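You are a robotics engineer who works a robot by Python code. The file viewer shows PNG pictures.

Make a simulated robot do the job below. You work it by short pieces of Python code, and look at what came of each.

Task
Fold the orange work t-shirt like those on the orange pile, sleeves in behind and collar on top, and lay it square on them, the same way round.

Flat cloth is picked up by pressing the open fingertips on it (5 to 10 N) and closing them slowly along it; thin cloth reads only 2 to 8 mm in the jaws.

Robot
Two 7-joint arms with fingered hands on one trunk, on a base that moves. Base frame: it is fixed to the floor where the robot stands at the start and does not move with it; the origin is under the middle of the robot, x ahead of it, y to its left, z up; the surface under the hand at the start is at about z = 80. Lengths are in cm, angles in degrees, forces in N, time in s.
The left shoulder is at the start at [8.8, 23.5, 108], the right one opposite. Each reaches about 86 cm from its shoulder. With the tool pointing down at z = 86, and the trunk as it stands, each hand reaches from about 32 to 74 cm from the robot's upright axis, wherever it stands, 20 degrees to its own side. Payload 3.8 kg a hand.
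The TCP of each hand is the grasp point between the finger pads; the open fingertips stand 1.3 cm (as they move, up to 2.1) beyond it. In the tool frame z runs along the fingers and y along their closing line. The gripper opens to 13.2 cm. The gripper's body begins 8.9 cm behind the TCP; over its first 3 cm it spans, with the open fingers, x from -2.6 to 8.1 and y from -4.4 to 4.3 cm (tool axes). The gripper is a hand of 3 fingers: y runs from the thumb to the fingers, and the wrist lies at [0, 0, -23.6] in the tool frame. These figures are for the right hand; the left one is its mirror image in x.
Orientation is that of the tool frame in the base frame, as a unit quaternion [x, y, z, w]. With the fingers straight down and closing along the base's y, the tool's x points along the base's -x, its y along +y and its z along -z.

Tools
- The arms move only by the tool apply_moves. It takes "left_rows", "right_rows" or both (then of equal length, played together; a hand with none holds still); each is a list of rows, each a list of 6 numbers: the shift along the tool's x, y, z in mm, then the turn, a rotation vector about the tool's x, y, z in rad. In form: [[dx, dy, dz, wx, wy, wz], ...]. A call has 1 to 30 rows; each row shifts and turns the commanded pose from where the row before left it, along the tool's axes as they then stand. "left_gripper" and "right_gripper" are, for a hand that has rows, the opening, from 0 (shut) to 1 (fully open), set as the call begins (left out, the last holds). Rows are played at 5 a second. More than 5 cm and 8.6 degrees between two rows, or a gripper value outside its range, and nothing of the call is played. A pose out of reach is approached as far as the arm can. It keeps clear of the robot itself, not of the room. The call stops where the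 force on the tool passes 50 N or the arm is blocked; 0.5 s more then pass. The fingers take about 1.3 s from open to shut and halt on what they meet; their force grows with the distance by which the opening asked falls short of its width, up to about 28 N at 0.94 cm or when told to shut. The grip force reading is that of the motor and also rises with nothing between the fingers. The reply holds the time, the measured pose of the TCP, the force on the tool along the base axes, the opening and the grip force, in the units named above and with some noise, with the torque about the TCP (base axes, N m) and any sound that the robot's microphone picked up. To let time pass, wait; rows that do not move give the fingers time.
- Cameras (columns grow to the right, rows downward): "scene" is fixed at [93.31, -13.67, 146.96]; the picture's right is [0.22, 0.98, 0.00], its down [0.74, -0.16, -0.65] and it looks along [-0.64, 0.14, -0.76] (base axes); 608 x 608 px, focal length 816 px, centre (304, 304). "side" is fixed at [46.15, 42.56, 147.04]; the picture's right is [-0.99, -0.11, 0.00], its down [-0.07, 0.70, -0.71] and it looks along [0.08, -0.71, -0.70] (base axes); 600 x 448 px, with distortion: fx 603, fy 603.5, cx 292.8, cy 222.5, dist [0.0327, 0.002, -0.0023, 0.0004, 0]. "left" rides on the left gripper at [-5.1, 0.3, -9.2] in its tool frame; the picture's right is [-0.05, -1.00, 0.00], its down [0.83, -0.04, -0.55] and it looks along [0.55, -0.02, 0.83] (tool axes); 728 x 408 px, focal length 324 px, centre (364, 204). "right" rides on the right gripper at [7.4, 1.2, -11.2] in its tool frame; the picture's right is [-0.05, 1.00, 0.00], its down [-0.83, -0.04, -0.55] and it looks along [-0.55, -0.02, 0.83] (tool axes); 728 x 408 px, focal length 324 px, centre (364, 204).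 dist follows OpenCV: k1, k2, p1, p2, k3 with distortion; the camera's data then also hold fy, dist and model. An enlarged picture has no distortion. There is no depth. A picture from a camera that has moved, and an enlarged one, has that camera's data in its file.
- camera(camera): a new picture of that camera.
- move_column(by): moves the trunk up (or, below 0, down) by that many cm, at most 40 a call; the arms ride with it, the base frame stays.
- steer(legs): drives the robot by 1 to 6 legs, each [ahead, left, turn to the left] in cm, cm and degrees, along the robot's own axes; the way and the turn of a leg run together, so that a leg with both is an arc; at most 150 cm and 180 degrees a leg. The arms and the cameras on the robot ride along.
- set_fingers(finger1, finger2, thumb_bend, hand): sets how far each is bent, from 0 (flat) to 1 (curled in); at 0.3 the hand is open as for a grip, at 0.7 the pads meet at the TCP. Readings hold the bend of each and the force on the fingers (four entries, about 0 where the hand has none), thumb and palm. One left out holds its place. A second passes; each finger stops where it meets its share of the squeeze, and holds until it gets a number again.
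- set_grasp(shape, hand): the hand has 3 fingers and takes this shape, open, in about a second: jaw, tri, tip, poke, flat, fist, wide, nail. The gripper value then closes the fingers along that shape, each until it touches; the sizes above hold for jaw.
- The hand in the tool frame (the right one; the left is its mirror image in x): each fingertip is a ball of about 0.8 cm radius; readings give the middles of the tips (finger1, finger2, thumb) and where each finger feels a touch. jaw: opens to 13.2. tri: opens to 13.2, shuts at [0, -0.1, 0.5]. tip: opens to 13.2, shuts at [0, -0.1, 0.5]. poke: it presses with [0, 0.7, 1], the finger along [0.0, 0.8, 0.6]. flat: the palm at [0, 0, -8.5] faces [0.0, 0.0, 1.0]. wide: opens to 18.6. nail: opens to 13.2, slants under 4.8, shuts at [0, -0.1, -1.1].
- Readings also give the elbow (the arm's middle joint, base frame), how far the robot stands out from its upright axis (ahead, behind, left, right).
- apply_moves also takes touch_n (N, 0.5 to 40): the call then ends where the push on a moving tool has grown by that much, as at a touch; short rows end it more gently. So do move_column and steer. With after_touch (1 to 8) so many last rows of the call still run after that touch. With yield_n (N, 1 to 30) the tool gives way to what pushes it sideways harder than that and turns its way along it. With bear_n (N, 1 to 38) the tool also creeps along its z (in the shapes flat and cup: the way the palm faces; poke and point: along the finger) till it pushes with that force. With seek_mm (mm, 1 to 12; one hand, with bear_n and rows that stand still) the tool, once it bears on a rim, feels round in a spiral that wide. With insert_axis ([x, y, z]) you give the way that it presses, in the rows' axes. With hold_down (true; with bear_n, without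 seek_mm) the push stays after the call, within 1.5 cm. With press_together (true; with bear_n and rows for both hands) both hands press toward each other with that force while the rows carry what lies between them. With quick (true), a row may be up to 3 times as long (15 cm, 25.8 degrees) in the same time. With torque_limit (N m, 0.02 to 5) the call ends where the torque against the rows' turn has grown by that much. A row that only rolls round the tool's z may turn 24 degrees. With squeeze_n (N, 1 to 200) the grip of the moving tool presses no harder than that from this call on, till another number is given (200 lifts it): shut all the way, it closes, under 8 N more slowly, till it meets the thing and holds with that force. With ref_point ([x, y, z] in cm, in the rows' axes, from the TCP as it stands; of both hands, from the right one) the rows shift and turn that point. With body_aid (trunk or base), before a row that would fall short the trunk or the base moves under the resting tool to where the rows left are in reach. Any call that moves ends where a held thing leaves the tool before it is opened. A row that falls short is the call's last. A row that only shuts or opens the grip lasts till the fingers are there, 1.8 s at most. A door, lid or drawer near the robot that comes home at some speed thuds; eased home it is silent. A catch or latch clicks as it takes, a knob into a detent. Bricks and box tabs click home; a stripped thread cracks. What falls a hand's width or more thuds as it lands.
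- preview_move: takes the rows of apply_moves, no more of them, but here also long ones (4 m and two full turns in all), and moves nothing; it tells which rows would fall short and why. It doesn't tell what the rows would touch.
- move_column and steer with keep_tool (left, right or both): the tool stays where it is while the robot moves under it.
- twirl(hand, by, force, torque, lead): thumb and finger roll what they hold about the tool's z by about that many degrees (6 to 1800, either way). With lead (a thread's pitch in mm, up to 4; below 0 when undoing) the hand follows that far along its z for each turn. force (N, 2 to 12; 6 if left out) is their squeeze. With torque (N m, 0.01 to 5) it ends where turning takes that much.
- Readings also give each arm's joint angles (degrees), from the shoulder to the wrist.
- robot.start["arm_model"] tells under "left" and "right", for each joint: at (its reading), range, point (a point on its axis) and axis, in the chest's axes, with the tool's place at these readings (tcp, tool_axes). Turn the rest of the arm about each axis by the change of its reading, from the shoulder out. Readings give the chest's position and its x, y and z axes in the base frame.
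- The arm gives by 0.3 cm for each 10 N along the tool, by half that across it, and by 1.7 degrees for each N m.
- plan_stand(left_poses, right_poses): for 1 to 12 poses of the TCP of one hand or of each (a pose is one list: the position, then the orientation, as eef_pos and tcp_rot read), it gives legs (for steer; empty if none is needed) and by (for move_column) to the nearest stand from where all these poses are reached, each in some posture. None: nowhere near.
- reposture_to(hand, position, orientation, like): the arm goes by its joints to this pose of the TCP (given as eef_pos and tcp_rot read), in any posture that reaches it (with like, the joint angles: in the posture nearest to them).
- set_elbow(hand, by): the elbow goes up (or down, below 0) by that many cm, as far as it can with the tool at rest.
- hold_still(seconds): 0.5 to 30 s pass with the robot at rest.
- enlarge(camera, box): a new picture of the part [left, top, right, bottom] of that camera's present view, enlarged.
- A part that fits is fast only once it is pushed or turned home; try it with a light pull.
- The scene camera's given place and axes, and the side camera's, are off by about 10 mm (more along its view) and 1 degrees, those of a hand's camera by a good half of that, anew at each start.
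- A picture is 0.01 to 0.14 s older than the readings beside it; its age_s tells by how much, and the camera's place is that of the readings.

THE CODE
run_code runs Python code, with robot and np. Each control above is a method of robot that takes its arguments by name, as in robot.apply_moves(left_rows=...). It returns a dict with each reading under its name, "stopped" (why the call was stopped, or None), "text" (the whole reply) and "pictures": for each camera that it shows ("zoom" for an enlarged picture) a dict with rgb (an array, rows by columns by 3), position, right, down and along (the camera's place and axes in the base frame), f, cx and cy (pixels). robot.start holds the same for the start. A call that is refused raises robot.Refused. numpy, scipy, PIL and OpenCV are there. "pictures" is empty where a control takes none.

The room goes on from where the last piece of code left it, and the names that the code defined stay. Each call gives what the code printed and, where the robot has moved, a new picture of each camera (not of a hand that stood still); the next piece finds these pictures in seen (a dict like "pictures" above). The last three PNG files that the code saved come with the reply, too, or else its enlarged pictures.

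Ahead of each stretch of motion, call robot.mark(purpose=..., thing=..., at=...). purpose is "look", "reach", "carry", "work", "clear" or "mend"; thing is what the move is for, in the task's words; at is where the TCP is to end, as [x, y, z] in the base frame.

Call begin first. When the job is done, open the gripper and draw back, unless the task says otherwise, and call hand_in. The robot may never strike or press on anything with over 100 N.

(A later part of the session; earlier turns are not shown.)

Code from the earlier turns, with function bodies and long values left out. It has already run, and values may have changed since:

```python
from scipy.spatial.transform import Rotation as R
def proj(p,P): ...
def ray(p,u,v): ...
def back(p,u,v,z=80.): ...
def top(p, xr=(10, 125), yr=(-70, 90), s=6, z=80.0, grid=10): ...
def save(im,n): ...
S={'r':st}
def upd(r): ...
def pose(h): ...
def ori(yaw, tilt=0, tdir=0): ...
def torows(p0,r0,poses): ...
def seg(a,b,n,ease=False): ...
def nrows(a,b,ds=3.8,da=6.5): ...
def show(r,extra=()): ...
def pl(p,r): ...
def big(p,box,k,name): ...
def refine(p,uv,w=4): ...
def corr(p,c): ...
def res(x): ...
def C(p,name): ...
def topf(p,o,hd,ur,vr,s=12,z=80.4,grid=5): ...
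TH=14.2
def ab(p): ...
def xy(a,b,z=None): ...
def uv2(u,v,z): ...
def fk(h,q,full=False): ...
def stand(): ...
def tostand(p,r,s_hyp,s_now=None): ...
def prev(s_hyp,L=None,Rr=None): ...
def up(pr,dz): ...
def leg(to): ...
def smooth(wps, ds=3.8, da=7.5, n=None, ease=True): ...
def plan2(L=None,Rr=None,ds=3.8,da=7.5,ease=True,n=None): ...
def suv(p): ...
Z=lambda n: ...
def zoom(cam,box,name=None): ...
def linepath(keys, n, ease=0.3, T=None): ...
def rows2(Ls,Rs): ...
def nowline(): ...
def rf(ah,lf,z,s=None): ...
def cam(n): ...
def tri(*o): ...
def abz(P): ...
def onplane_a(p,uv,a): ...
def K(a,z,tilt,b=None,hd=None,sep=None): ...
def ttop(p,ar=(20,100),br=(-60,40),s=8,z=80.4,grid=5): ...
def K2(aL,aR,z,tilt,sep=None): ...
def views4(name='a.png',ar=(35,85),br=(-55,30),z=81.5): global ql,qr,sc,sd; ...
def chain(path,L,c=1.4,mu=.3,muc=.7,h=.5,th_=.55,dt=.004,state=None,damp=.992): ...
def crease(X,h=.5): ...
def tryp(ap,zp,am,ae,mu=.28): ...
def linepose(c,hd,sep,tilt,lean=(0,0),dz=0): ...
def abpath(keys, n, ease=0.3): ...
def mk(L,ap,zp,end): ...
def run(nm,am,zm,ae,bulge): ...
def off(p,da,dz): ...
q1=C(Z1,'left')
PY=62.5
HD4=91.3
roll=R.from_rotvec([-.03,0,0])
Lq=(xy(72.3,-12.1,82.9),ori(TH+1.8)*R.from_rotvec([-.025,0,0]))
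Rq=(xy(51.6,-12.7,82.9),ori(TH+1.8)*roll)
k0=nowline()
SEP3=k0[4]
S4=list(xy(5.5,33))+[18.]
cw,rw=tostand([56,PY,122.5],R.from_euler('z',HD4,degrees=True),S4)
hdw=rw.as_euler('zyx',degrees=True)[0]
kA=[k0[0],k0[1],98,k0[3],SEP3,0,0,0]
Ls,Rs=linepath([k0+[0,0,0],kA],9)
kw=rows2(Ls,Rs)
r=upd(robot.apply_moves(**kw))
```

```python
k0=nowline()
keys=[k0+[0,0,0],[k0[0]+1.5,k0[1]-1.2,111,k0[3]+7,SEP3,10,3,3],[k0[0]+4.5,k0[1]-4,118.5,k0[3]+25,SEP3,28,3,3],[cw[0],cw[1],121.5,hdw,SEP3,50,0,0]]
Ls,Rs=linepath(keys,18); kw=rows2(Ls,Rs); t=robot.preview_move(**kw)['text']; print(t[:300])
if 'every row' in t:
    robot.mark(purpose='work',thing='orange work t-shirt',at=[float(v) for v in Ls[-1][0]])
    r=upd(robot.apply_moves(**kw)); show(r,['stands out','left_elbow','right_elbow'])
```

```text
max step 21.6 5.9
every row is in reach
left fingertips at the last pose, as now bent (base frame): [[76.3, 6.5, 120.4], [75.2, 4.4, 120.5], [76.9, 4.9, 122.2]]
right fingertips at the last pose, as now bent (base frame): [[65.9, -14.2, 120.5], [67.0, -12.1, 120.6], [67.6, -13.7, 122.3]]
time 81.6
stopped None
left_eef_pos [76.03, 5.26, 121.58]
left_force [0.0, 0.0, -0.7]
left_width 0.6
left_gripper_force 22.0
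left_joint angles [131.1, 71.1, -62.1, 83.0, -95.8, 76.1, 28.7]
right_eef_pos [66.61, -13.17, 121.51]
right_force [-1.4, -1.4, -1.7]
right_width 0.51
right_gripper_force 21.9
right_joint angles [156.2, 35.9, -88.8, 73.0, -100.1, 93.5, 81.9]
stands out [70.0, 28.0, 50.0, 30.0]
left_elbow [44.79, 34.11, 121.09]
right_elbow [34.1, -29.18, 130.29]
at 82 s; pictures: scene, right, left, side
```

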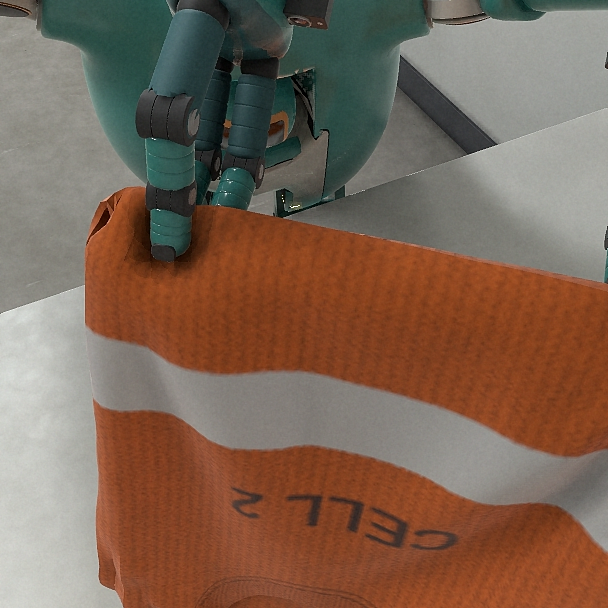

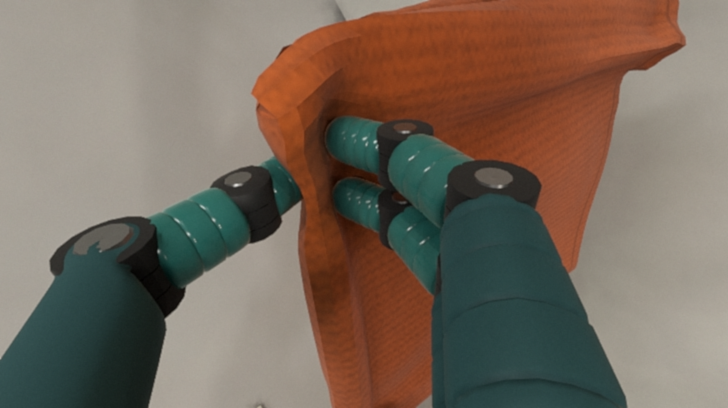

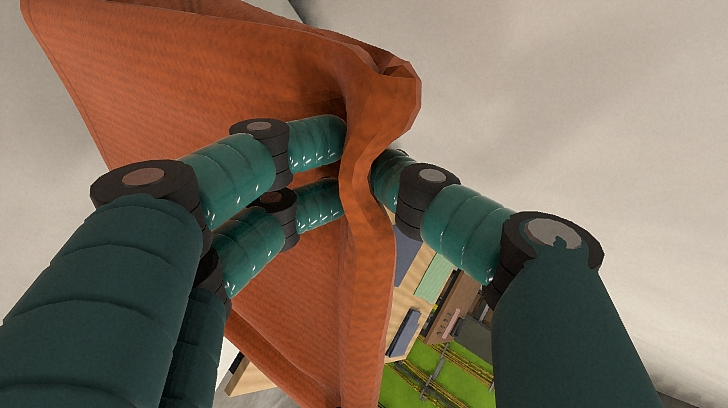

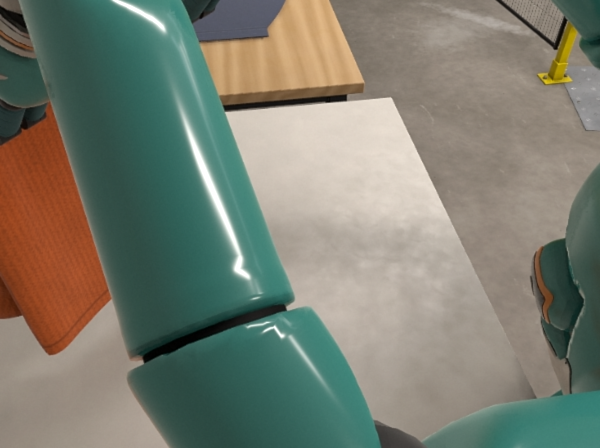

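```python
sc,sd,ql,qr=[cam(n) for n in('scene','side','left','right')]
save(np.vstack([np.hstack([ql['rgb'],qr['rgb']]),np.hstack([np.pad(sc['rgb'],((0,0),(0,120),(0,0))),np.pad(sd['rgb'],((0,160),(0,128),(0,0)))])]),'a.png')
zr=C(zoom('right',[500,0,728,300],'z1.png'),'right'); zs=C(zoom('side',[0,200,160,380],'z2.png'),'side'); print(S['r']['time'])
```

```text
81.6
at 84 s; pictures: a.png, z1.png, z2.png
```

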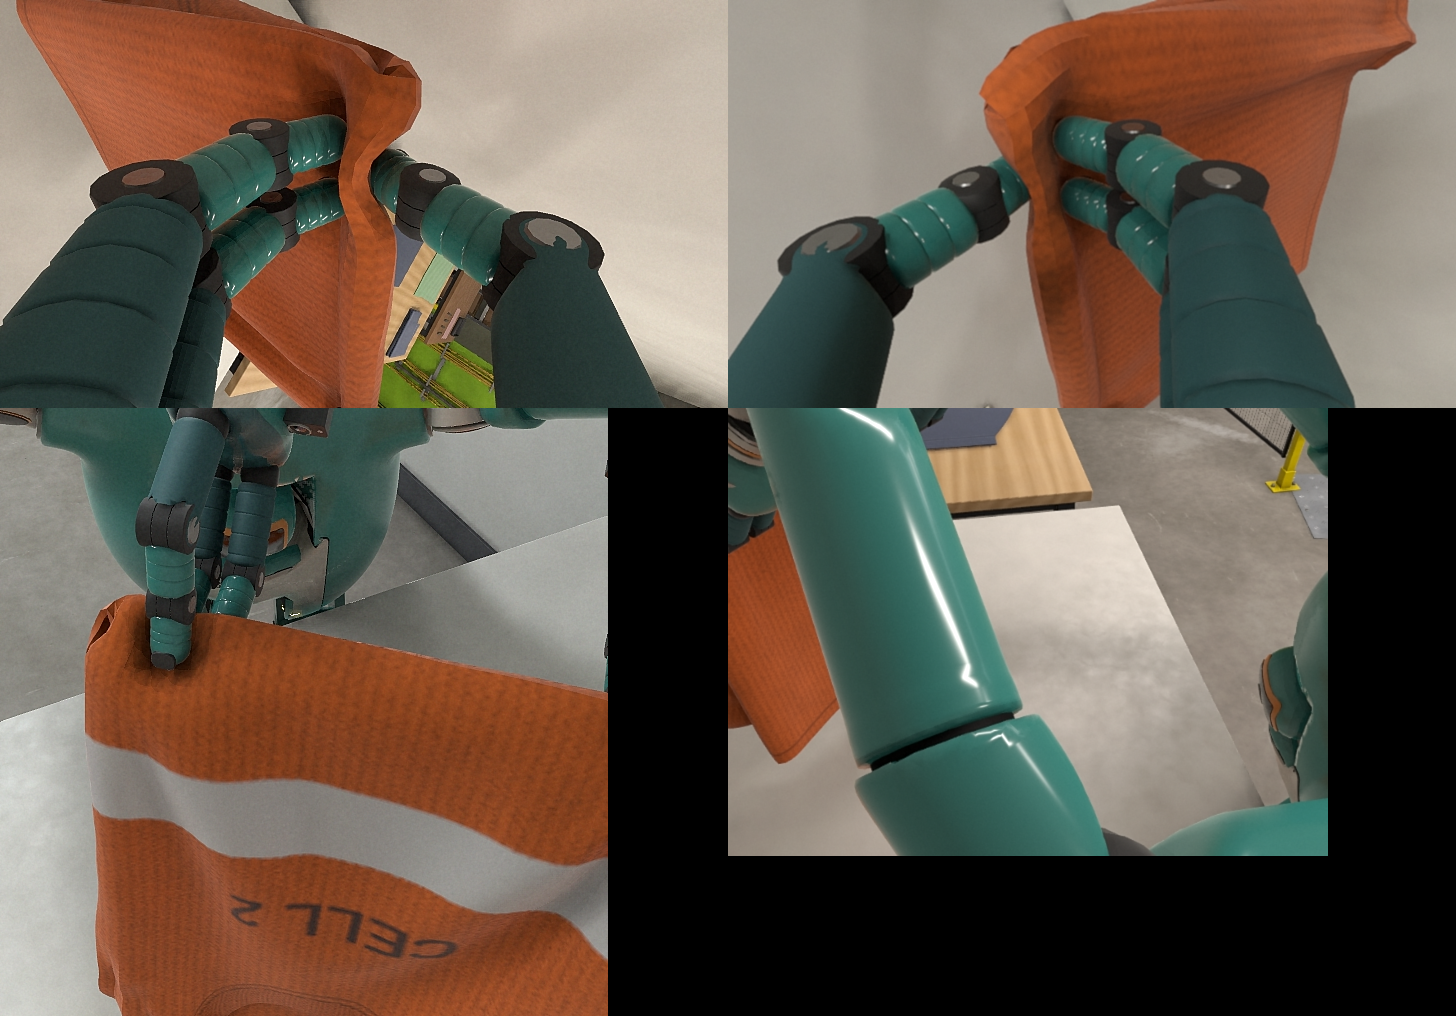

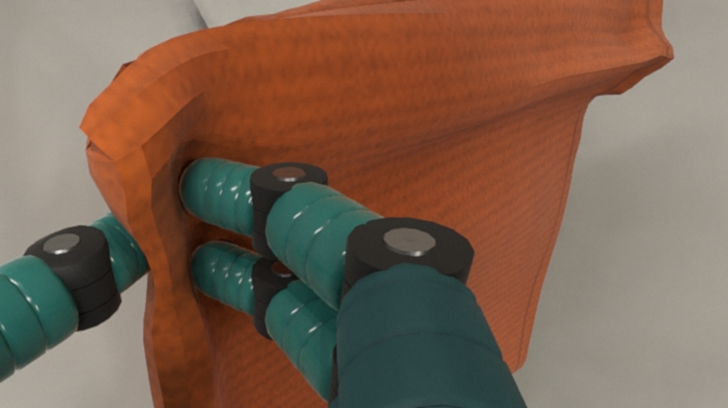

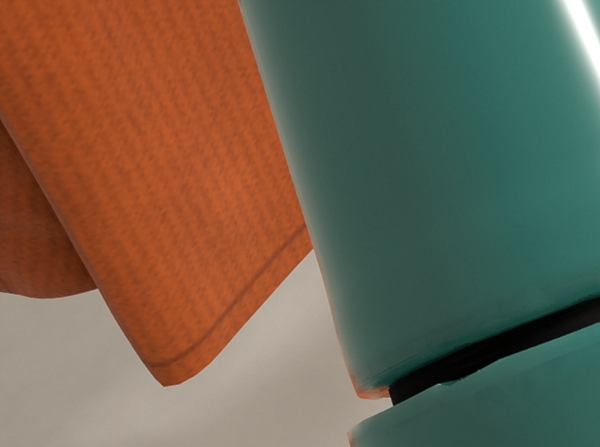

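```python
k0=nowline(); cc=np.array(k0[:3]); dl=np.array([np.cos(np.radians(k0[3])),np.sin(np.radians(k0[3])),0]); df=np.array([dl[1],-dl[0],0])
def lf(P): d=P-cc; return np.round([d@df,d@dl,P[2]],1).tolist()
P,e=tri((sd,(52,355)),(qr,(575,271))); print('hem left corner',lf(P),e)
P2,e=tri((sd,(52,355)),(ql,(20,8))); print('hem left corner',lf(P2),e)
for z in(89,91):
    print(z,[lf(back(qr,*uv,z)) for uv in[(575,271),(610,150),(622,75),(650,68),(685,42),(678,20),(678,0)]])
    print(z,[lf(back(ql,*uv,z)) for uv in[(20,8),(60,100),(105,165)]])
for z in(87,89): print(z,'scene',[lf(back(sc,*uv,z)) for uv in[(100,585),(122,604)]])
print('top corners',lf(back(sc,90,240,121.5)),lf(back(qr,255,95,122)),lf(back(ql,420,80,122)))
```

```text
hem left corner [-2.1, 14.0, 90.8] [np.float64(4.2), np.float64(4.3)]
hem left corner [-2.2, 13.9, 91.4] [np.float64(4.7), np.float64(7.1)]
89 [[-2.2, 15.2, 89.0], [-1.0, -0.8, 89.0], [0.3, -7.8, 89.0], [-1.5, -8.5, 89.0], [-3.0, -10.6, 89.0], [-2.0, -12.1, 89.0], [-1.5, -13.5, 89.0]]
89 [[-2.1, 13.3, 89.0], [-2.3, 6.4, 89.0], [-1.3, -0.3, 89.0]]
91 [[-2.6, 13.5, 91.0], [-1.4, -1.6, 91.0], [-0.2, -8.2, 91.0], [-1.9, -8.9, 91.0], [-3.3, -10.9, 91.0], [-2.3, -12.3, 91.0], [-1.9, -13.6, 91.0]]
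91 [[-2.3, 13.4, 91.0], [-2.6, 6.9, 91.0], [-1.6, 0.5, 91.0]]
87 scene [[3.6, -19.0, 87.0], [4.6, -16.9, 87.0]]
89 scene [[4.3, -18.4, 89.0], [5.2, -16.3, 89.0]]
top corners [0.7, -14.2, 121.5] [2.5, -13.0, 122.0] [2.0, 13.3, 122.0]
at 84 s; pictures: none, as the robot has not moved
```

```python
z1=C(zoom('scene',[70,380,330,608],'z1.png'),'scene'); z2=C(zoom('scene',[330,380,608,608],'z2.png'),'scene'); z3=C(zoom('left',[0,0,300,120],'z3.png'),'left')
```

```text
at 84 s; pictures: z1.png, z2.png, z3.png
```

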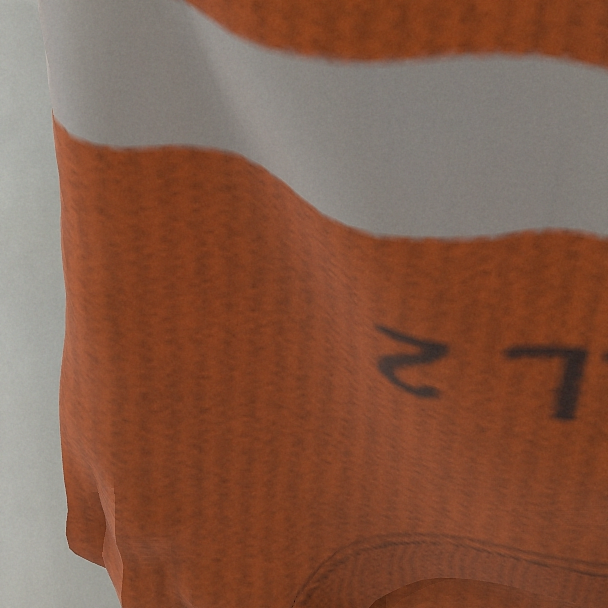

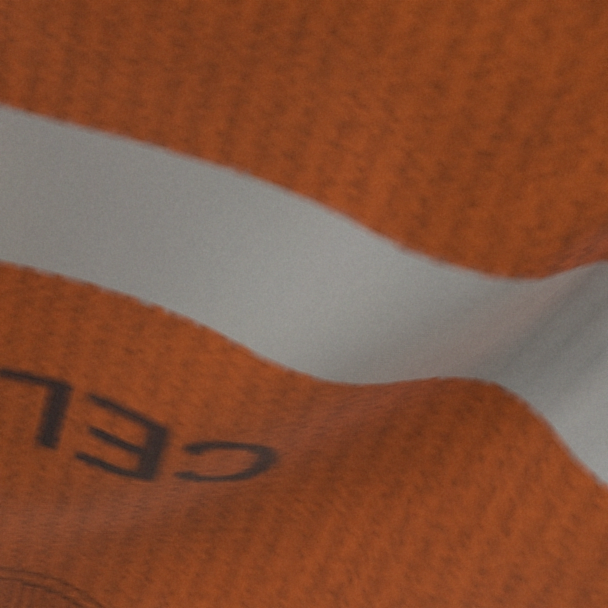

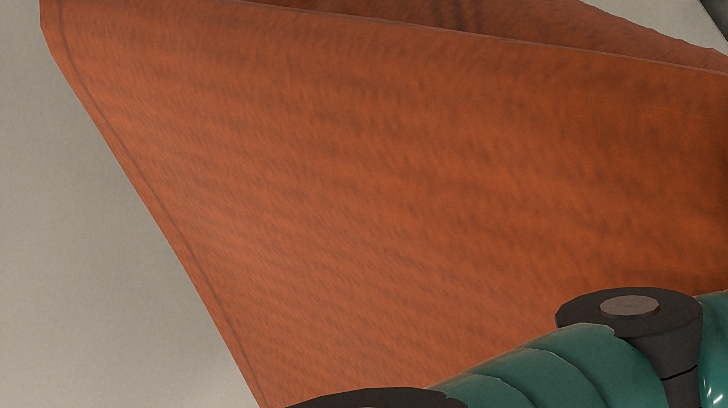

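```python
for n,p,uv,zs_ in[('neck ring',z1,(440,538),(98,100)),('2',z1,(380,360),(105,107)),('C',z2,(275,462),(105,107)),('stripe low L end',z1,(54,118),(111,113)),('stripe top L end',sc,(86,328),(115,117)),('shoulder',z1,(68,548),(91,93)),('edge',z1,(62,380),(97,100,103))]:
    print(n,[lf(back(p,*uv,z)) for z in zs_])
print('side: collar half',[lf(back(sd,10,318,z)) for z in(89,91,93)])
print('thumb',lf(back(sc,165,252,122.3)),lf(pose('right')[0]+pose('right')[1].apply([0,-1.4,.4])))
```

```text
neck ring [[4.5, -6.0, 98.0], [5.3, -5.7, 100.0]]
2 [[3.4, -7.6, 105.0], [4.3, -7.2, 107.0]]
C [[2.5, 5.0, 105.0], [3.6, 4.8, 107.0]]
stripe low L end [[2.4, -15.4, 111.0], [3.6, -14.5, 113.0]]
stripe top L end [[0.8, -15.7, 115.0], [2.2, -14.7, 117.0]]
shoulder [[4.8, -17.8, 91.0], [5.5, -17.1, 93.0]]
edge [[2.3, -17.9, 97.0], [3.6, -16.8, 100.0], [4.9, -15.6, 103.0]]
side: collar half [[7.8, 12.8, 89.0], [6.1, 13.4, 91.0], [4.3, 14.0, 93.0]]
thumb [1.2, -10.3, 122.3] [1.2, -10.4, 122.3]
at 84 s; pictures: none, as the robot has not moved
```

```python
print(S4,leg(S4))
robot.mark(purpose='carry',thing='orange work t-shirt',at=[56,PY+10.4,121.5])
r=upd(robot.steer(legs=[leg(S4)])); show(r,['robot x, y, heading','stands out','left_elbow']); print(nowline(),ab(np.array(r['left_elbow'])),ab(stand()))
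```

```text
[np.float64(-2.7631943095772202), np.float64(33.340887168872996), 18.0] [-6.298119190688786, 35.594931157846105, 28.6]
time 87.3
stopped None
left_eef_pos [55.78, 72.96, 121.54]
left_force [-0.3, -0.3, -0.5]
left_width 0.6
left_gripper_force 22.4
left_joint angles [131.1, 71.1, -62.1, 83.0, -95.7, 76.1, 28.6]
right_eef_pos [56.34, 52.27, 121.54]
right_force [-0.8, -2.0, -1.6]
right_width 0.51
right_gripper_force 21.6
right_joint angles [156.2, 35.9, -88.8, 73.0, -100.1, 93.6, 82.0]
robot x, y, heading [-2.45, 33.52, 17.7]
stands out [70.0, 28.0, 50.0, 30.0]
left_elbow [14.49, 83.42, 121.1]
[np.float64(56.06), np.float64(62.614999999999995), np.float64(121.54), np.float64(91.5504013953903), np.float64(20.697577152894)] [34.5 77.3] [ 5.8 33.1]
at 87 s; pictures: scene, right, left, side
```

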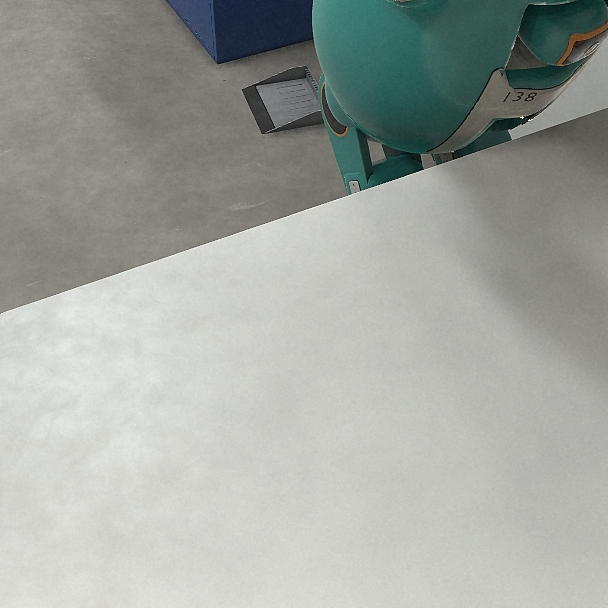

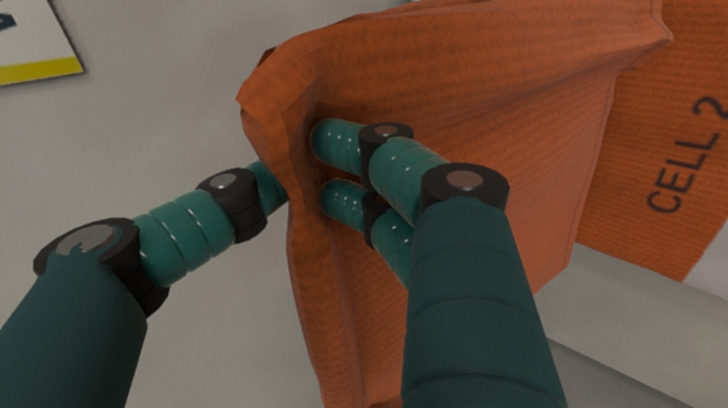

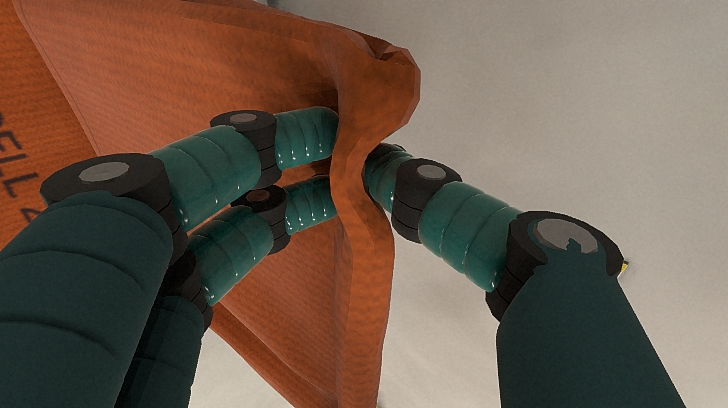

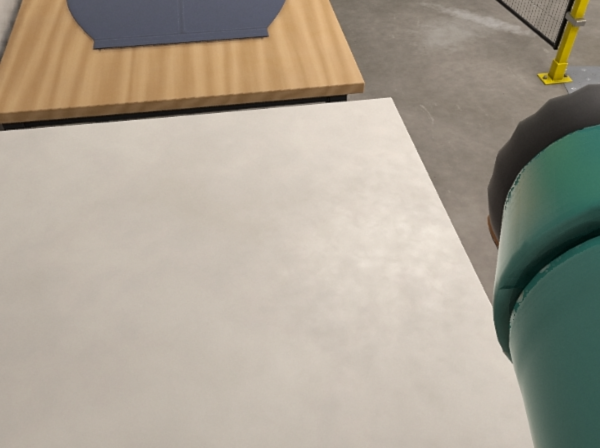

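```python
ql,qr=cam('left'),cam('right')
save(np.hstack([top(q,(35,75),(42,86),s=12,z=85,grid=5) for q in(ql,qr,q1)]),'a.png')
save(np.hstack([ql['rgb'],qr['rgb']]),'b.png')
r=S['r']; print(r['left_fingertips'],r['right_fingertips'])
```

```text
[[-1.17, 1.02, 0.51], [1.11, 0.81, 0.45], [-0.03, -1.21, 0.41]] [[1.21, 0.79, 0.45], [-1.17, 0.88, 0.51], [0.01, -1.39, 0.41]]
at 89 s; pictures: a.png, b.png
```

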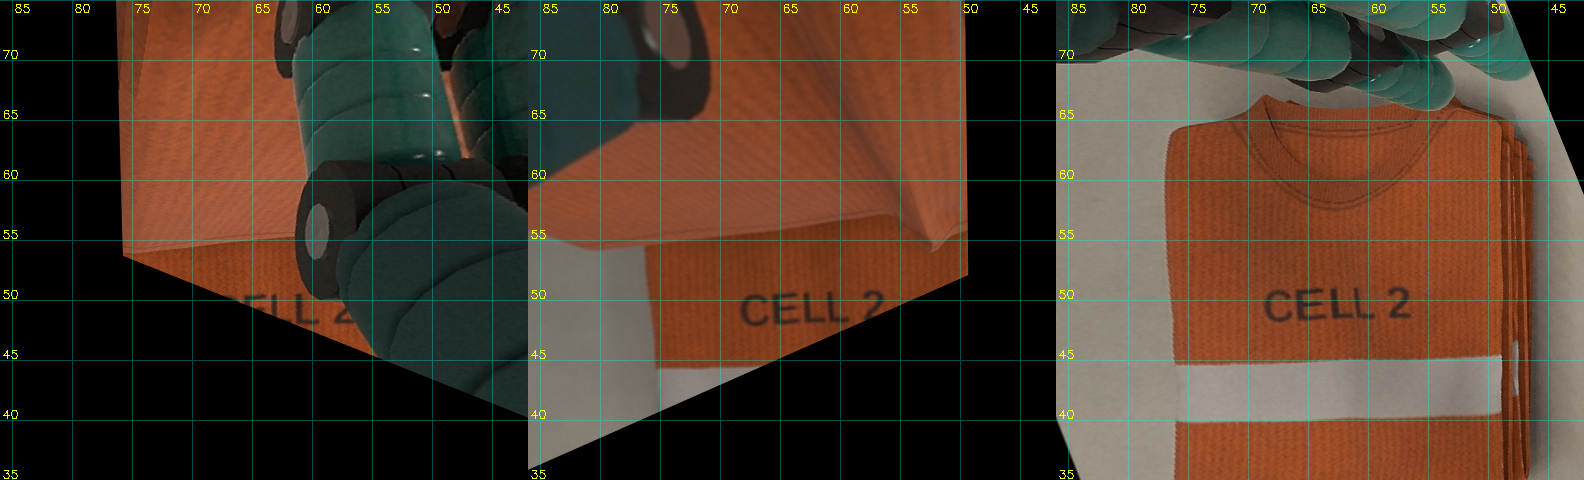

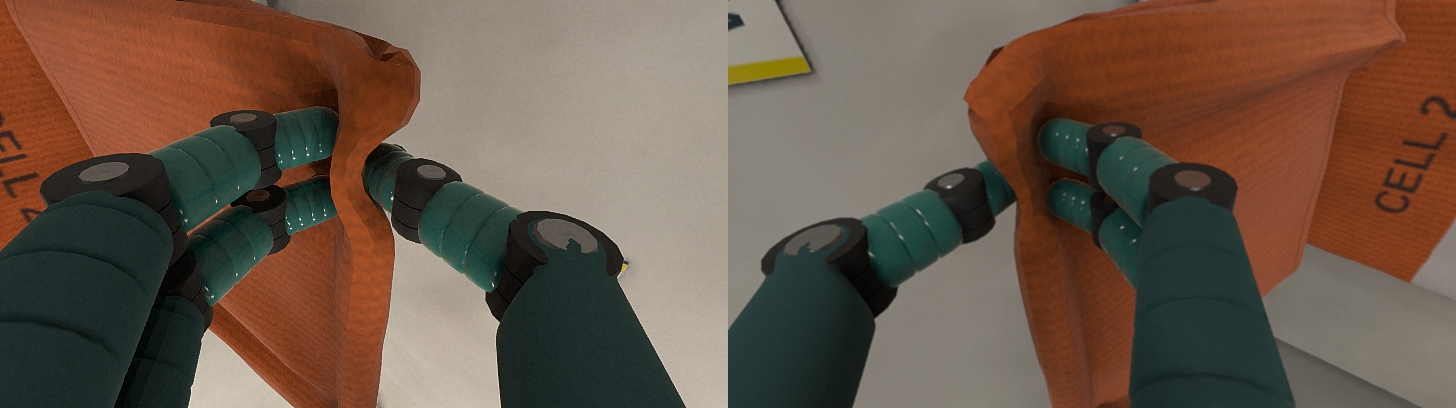

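```python
def LK(x,y,z,tilt,hd=92.5): return [x,y,z,hd,SEP3,tilt,0,0]
lay=[LK(63,63.8,120.2,52),LK(65.3,64,117.3,52),LK(62,63.9,113.5,50),LK(48,63.2,101,40),LK(36.5,62.7,90.8,30),LK(33.7,62.6,88.3,27)]
w=[linepose(k[:3],k[3],k[4],k[5]) for k in lay]
for a0,b0,h0 in[(6,24.5,25),(6.5,25,22),(6,24.5,28),(6.5,26,25)]:
    s=list(xy(a0,b0))+[h0]
    print(a0,b0,h0,prev(s,[i[0] for i in w],[i[1] for i in w])['text'].split('fingertips')[0][:420])
```

```text
6 24.5 25 every row is in reach
left 
6.5 25 22 every row is in reach
left 
6 24.5 28 every row is in reach
left 
6.5 26 25 every row is in reach
left
at 89 s; pictures: scene, side
```

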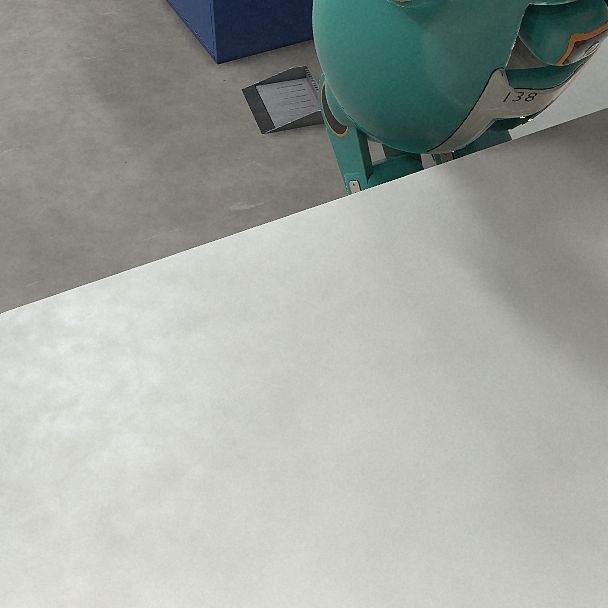

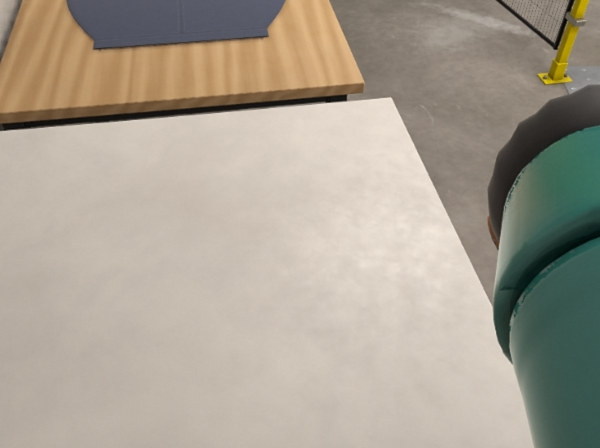

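```python
S5=list(xy(6,25))+[24.]
robot.mark(purpose='carry',thing='orange work t-shirt',at=[56,74,109])
r=upd(robot.steer(legs=[leg(S5)])); show(r,['robot x, y, heading']); k0=nowline(); print(k0)
keys=[k0+[50,0,0]]+lay[:3]+[LK(55.5,63.6,107.8,44)]
Ls,Rs=linepath(keys,20,T=np.array([0,6,11,15,22.])); kw=rows2(Ls,Rs); t=robot.preview_move(**kw)['text']; print(t[:60])
if 'every row' in t and not r['stopped']:
    r=upd(robot.apply_moves(**kw)); show(r,['stands out']); print(ab(np.array(r['left_elbow'])))
```

```text
time 90.4
stopped None
left_eef_pos [53.22, 71.32, 121.54]
left_force [-0.2, -0.2, -0.4]
left_width 0.6
left_gripper_force 22.3
left_joint angles [131.1, 71.1, -62.1, 83.0, -95.7, 76.1, 28.6]
right_eef_pos [56.02, 50.83, 121.51]
right_force [-0.4, -1.7, -1.7]
right_width 0.51
right_gripper_force 22.5
right_joint angles [156.2, 35.9, -88.8, 73.0, -100.1, 93.6, 82.0]
robot x, y, heading [-0.48, 25.21, 24.1]
[np.float64(54.620000000000005), np.float64(61.074999999999996), np.float64(121.525), np.float64(97.7813872195615), np.float64(20.680449704974983)]
max step 19.0 1.2
every row is in reach
left fingertips at the last pose, as n
time 95.1
stopped None
left_eef_pos [55.02, 73.98, 107.87]
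left_force [-0.1, -0.2, -0.7]
left_width 0.6
left_gripper_force 22.0
left_joint angles [115.5, 72.5, -62.2, 85.6, -95.1, 66.0, 21.6]
right_eef_pos [55.97, 53.19, 107.85]
right_force [-0.7, -1.5, -1.6]
right_width 0.51
right_gripper_force 22.3
right_joint angles [145.4, 30.2, -91.0, 75.6, -102.4, 92.0, 95.2]
stands out [73.0, 28.0, 51.0, 30.0]
[29.9 74.1]
at 95 s; pictures: scene, right, left, side
```

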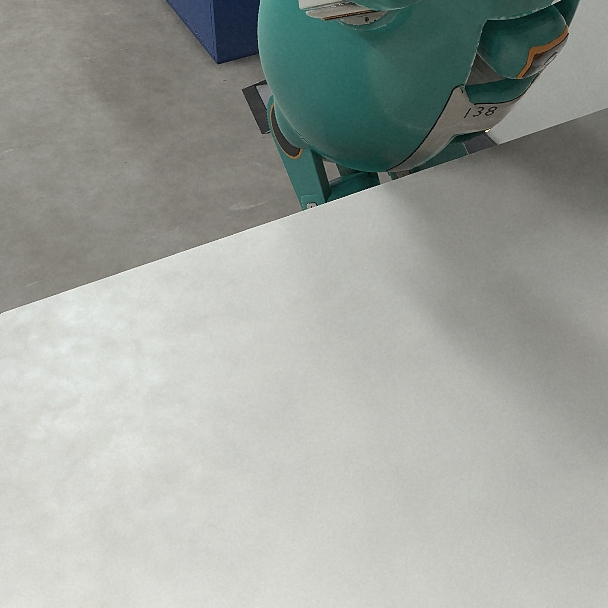

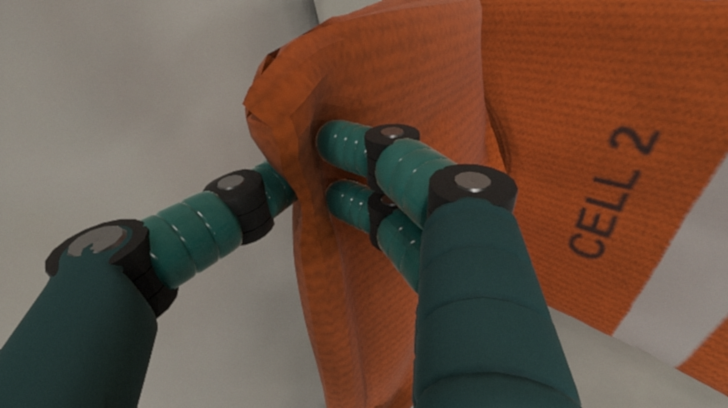

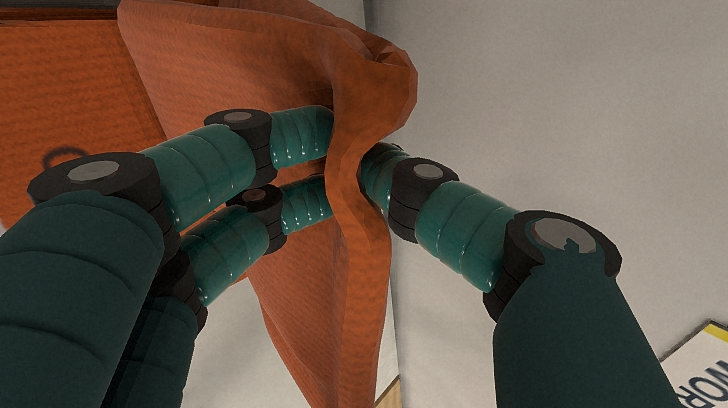

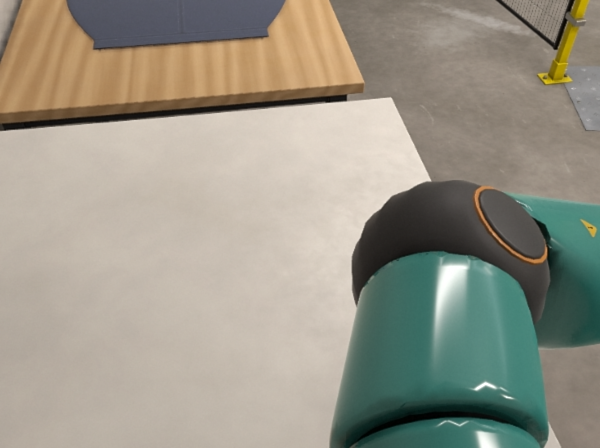

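```python
ql,qr=cam('left'),cam('right')
save(np.hstack([top(q,(32,76),(40,86),s=12,z=85,grid=5) for q in(ql,qr)]),'a.png')
zoom('left',[0,0,380,140],'z1.png'); zoom('right',[300,0,600,200],'z2.png');
```

```text
at 96 s; pictures: a.png, z1.png, z2.png
```

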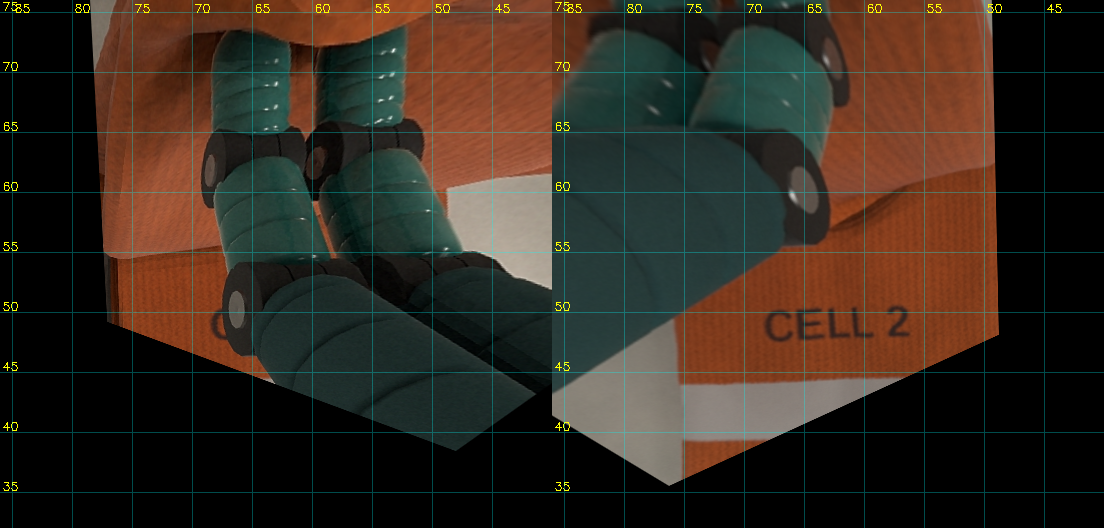

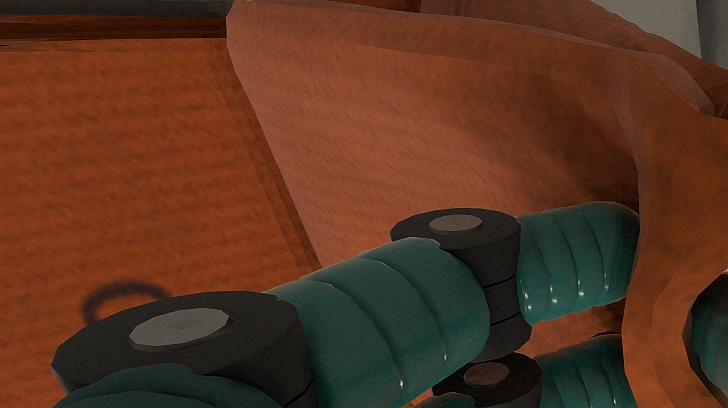

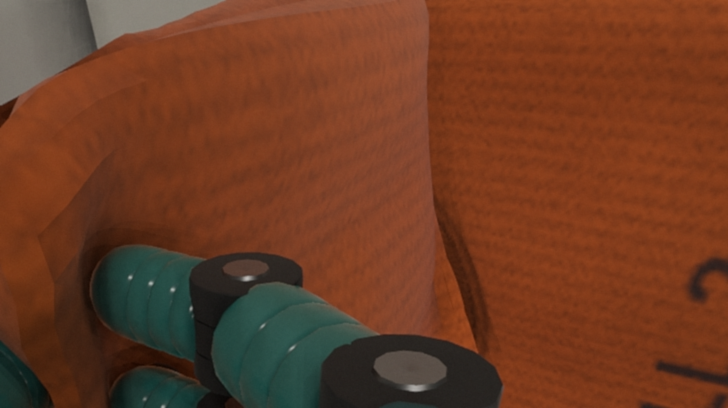

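```python
k0=nowline()
keys=[k0+[44,0,0],LK(46,63,100,38),LK(35.6,62.4,90,29,92)]
Ls,Rs=linepath(keys,16); kw=rows2(Ls,Rs); t=robot.preview_move(**kw)['text']; print(t[:60])
robot.mark(purpose='carry',thing='orange work t-shirt',at=[float(v) for v in Ls[-1][0]])
if 'every row' in t:
    r=upd(robot.apply_moves(**kw)); show(r,['stands out']); print(ab(np.array(r['left_elbow'])))
    ql,qr=cam('left'),cam('right')
    save(np.vstack([np.hstack([top(q,(26,76),(40,86),s=11,z=zq,grid=5) for q in(ql,qr)]) for zq in(85,87.5)]),'a.png')
```

```text
max step 19.2 1.1
every row is in reach
left fingertips at the last pose, as n
time 99.5
stopped None
left_eef_pos [35.11, 72.82, 90.03]
left_force [0.3, -0.2, 0.1]
left_width 0.62
left_gripper_force 22.1
left_joint angles [96.0, 99.5, -67.3, 124.5, -95.4, 57.1, 32.2]
right_eef_pos [35.89, 52.18, 89.98]
right_force [0.2, -1.7, -0.7]
right_width 0.53
right_gripper_force 21.8
right_joint angles [136.5, 19.9, -89.2, 99.8, -96.0, 91.4, 130.6]
stands out [56.0, 28.0, 61.0, 30.0]
[16.  80.7]
at 100 s; pictures: scene, right, left, side, a.png
```

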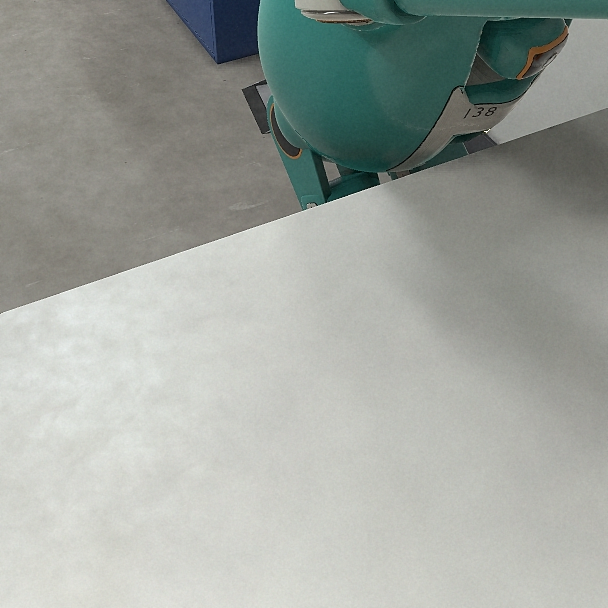

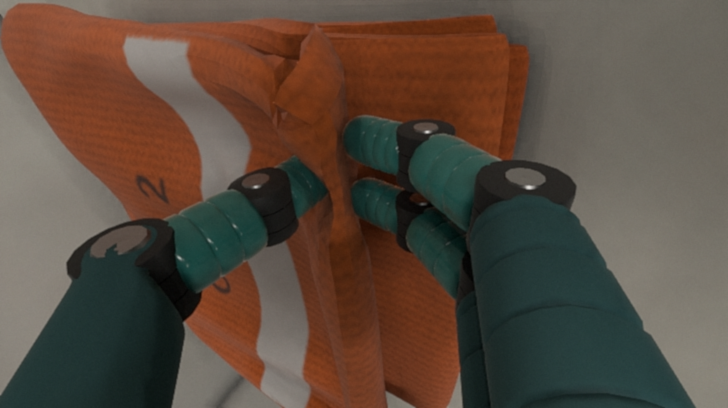

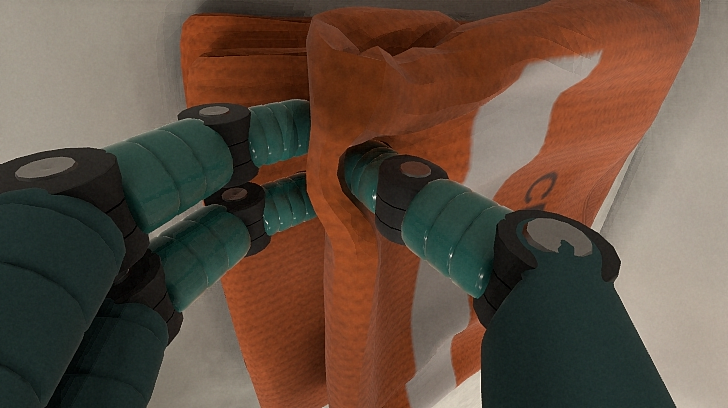

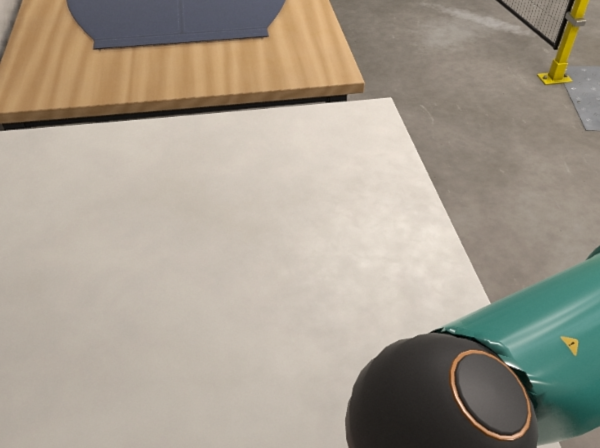

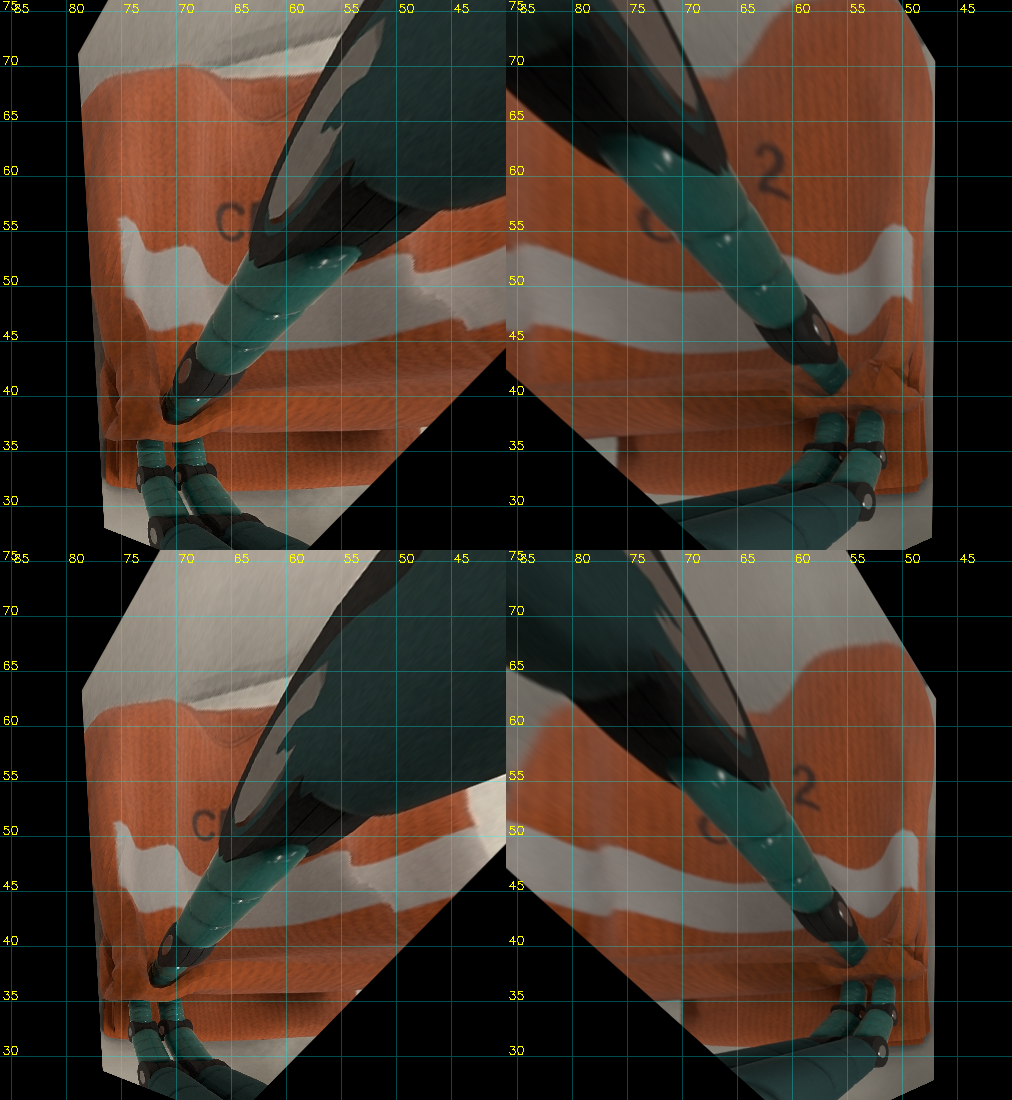

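```python
k0=nowline()
keys=[k0+[29,0,0],LK(33.3,62.3,88.6,25,91.8)]
Ls,Rs=linepath(keys,5); kw=rows2(Ls,Rs); t=robot.preview_move(**kw)['text']; print(t[:60])
robot.mark(purpose='carry',thing='orange work t-shirt',at=[float(v) for v in Ls[-1][0]])
if 'every row' in t:
    r=upd(robot.apply_moves(**kw)); show(r,['stands out']); print(ab(np.array(r['left_elbow'])))
    ql,qr=cam('left'),cam('right')
    save(np.hstack([top(q,(26,76),(40,86),s=12,z=87,grid=5) for q in(ql,qr)]),'a.png')
```

```text
max step 6.1 0.9
every row is in reach
left fingertips at the last pose, as n
time 101.1
stopped None
left_eef_pos [33.03, 72.7, 88.6]
left_force [0.2, 0.0, 0.6]
left_width 0.62
left_gripper_force 21.4
left_joint angles [94.9, 100.5, -67.8, 126.0, -94.1, 58.9, 31.6]
right_eef_pos [33.67, 51.9, 88.6]
right_force [0.5, -1.4, -0.5]
right_width 0.53
right_gripper_force 22.4
right_joint angles [135.0, 18.6, -88.1, 100.2, -94.3, 90.9, 132.1]
stands out [54.0, 28.0, 61.0, 31.0]
[15.4 80.8]
at 101 s; pictures: scene, right, left, side, a.png
```

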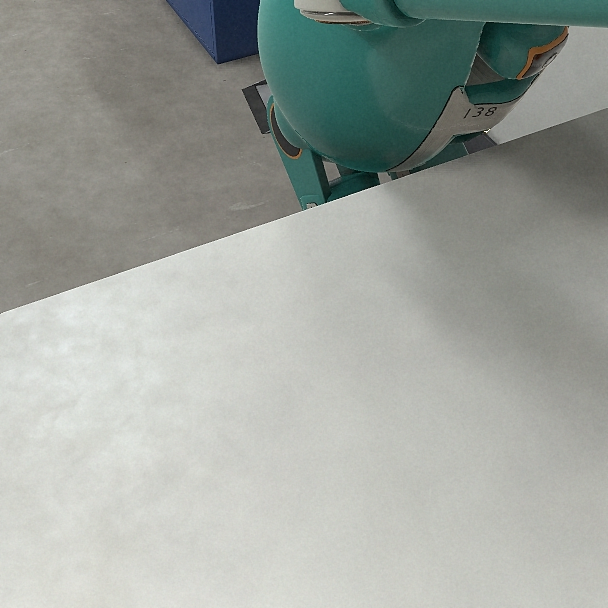

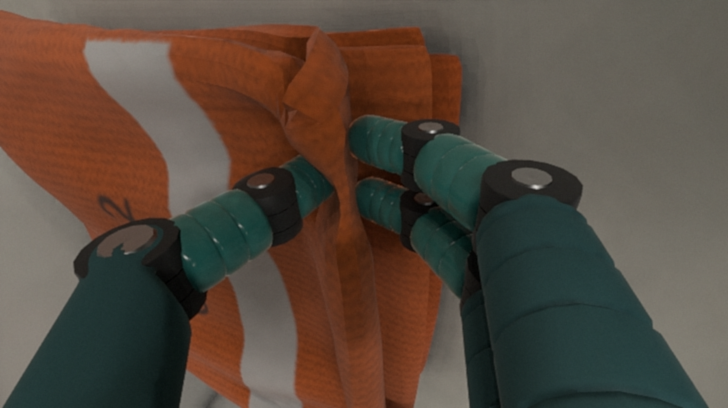

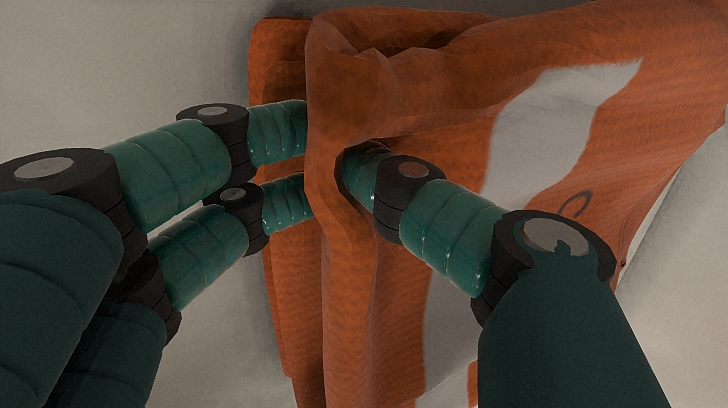

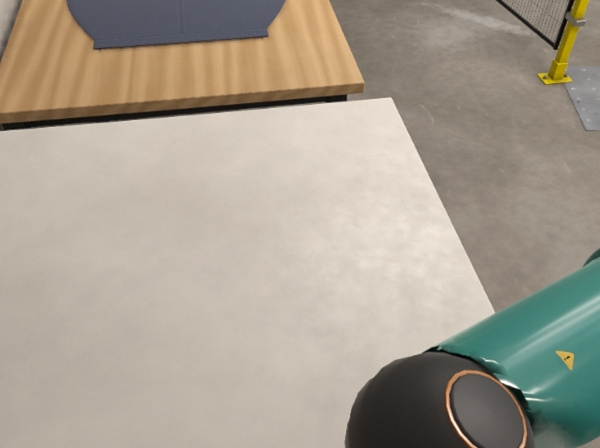

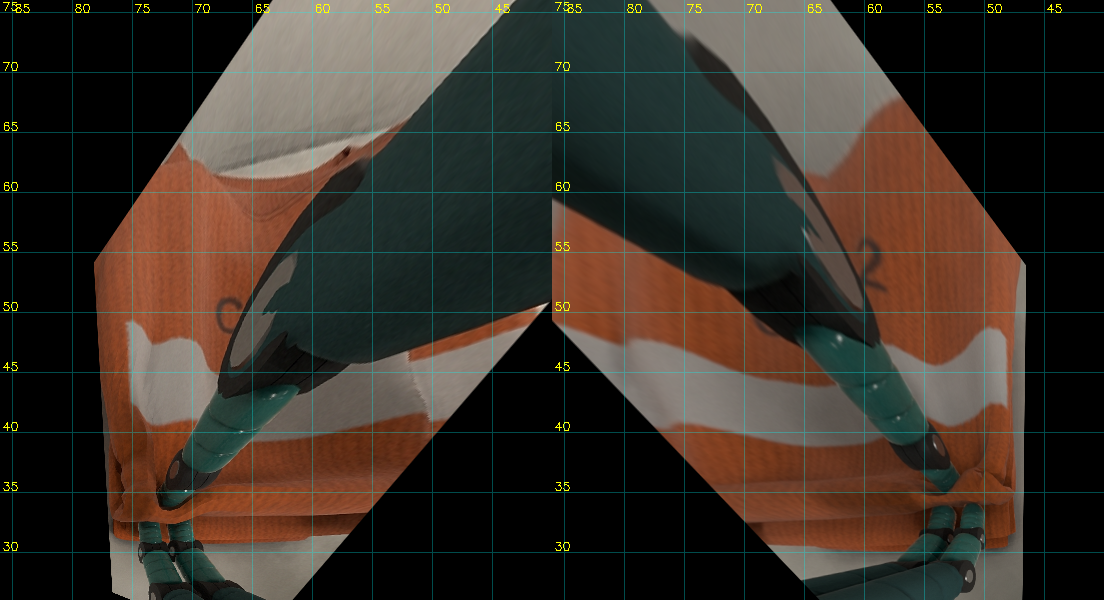

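```python
a,b=pose('left'),pose('right')
def mv(p,dx,dy,dz,tilt): return (p[0]+np.array([dx,dy,dz]),linepose([0,0,0],91.8,20,tilt)[0][1])
steps=[(0,0,0,25),(0,0,0,25),(-.8,0,0,25),(-2,0,.6,25),(-3,.2,2.4,25),(-3.2,.8,5,25),(-2.6,1.8,8,25),(-1.4,3,11,25),(0,4.2,14,25),(1.2,5.2,17,25),(2,5.8,19.5,25),(2.3,6,21,25)]
Ls=[mv(a,dx,dy*.7,dz,t) for dx,dy,dz,t in steps]; Rs=[mv(b,dx,-dy*1.3,dz,t) for dx,dy,dz,t in steps]
kw=rows2(Ls,Rs); t=robot.preview_move(**kw)['text']; print(t[:400])
if 'every row' in t:
    robot.mark(purpose='clear',thing='orange work t-shirt',at=[float(v) for v in Ls[-1][0]])
    r=upd(robot.apply_moves(left_gripper=.26,right_gripper=.26,**kw)); show(r,['stands out']); print(ab(np.array(r['left_elbow'])))
    ql,qr=cam('left'),cam('right')
    save(np.hstack([top(q,(26,76),(40,86),s=12,z=87,grid=5) for q in(ql,qr)]),'a.png')
```

```text
max step 36.6 0.3
every row is in reach
left fingertips at the last pose, as now bent (base frame): [[34.5, 78.2, 108.7], [34.7, 75.8, 108.8], [36.4, 77.0, 109.8]]
right fingertips at the last pose, as now bent (base frame): [[35.4, 42.8, 108.8], [35.4, 45.2, 108.7], [37.2, 44.1, 109.8]]
time 104.0
stopped None
left_eef_pos [35.35, 76.99, 109.68]
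left_force [-0.1, 0.3, 0.1]
left_width 3.47
left_gripper_force 0.1
left_joint angles [117.8, 94.2, -57.8, 99.7, -75.3, 90.2, 15.3]
right_eef_pos [35.9, 44.02, 109.63]
right_force [-0.2, -1.6, -0.3]
right_width 3.56
right_gripper_force 0.1
right_joint angles [148.8, 38.2, -72.1, 103.4, -75.6, 106.5, 120.1]
stands out [58.0, 28.0, 58.0, 31.0]
[18.9 79.1]
at 104 s; pictures: scene, right, left, side, a.png
```

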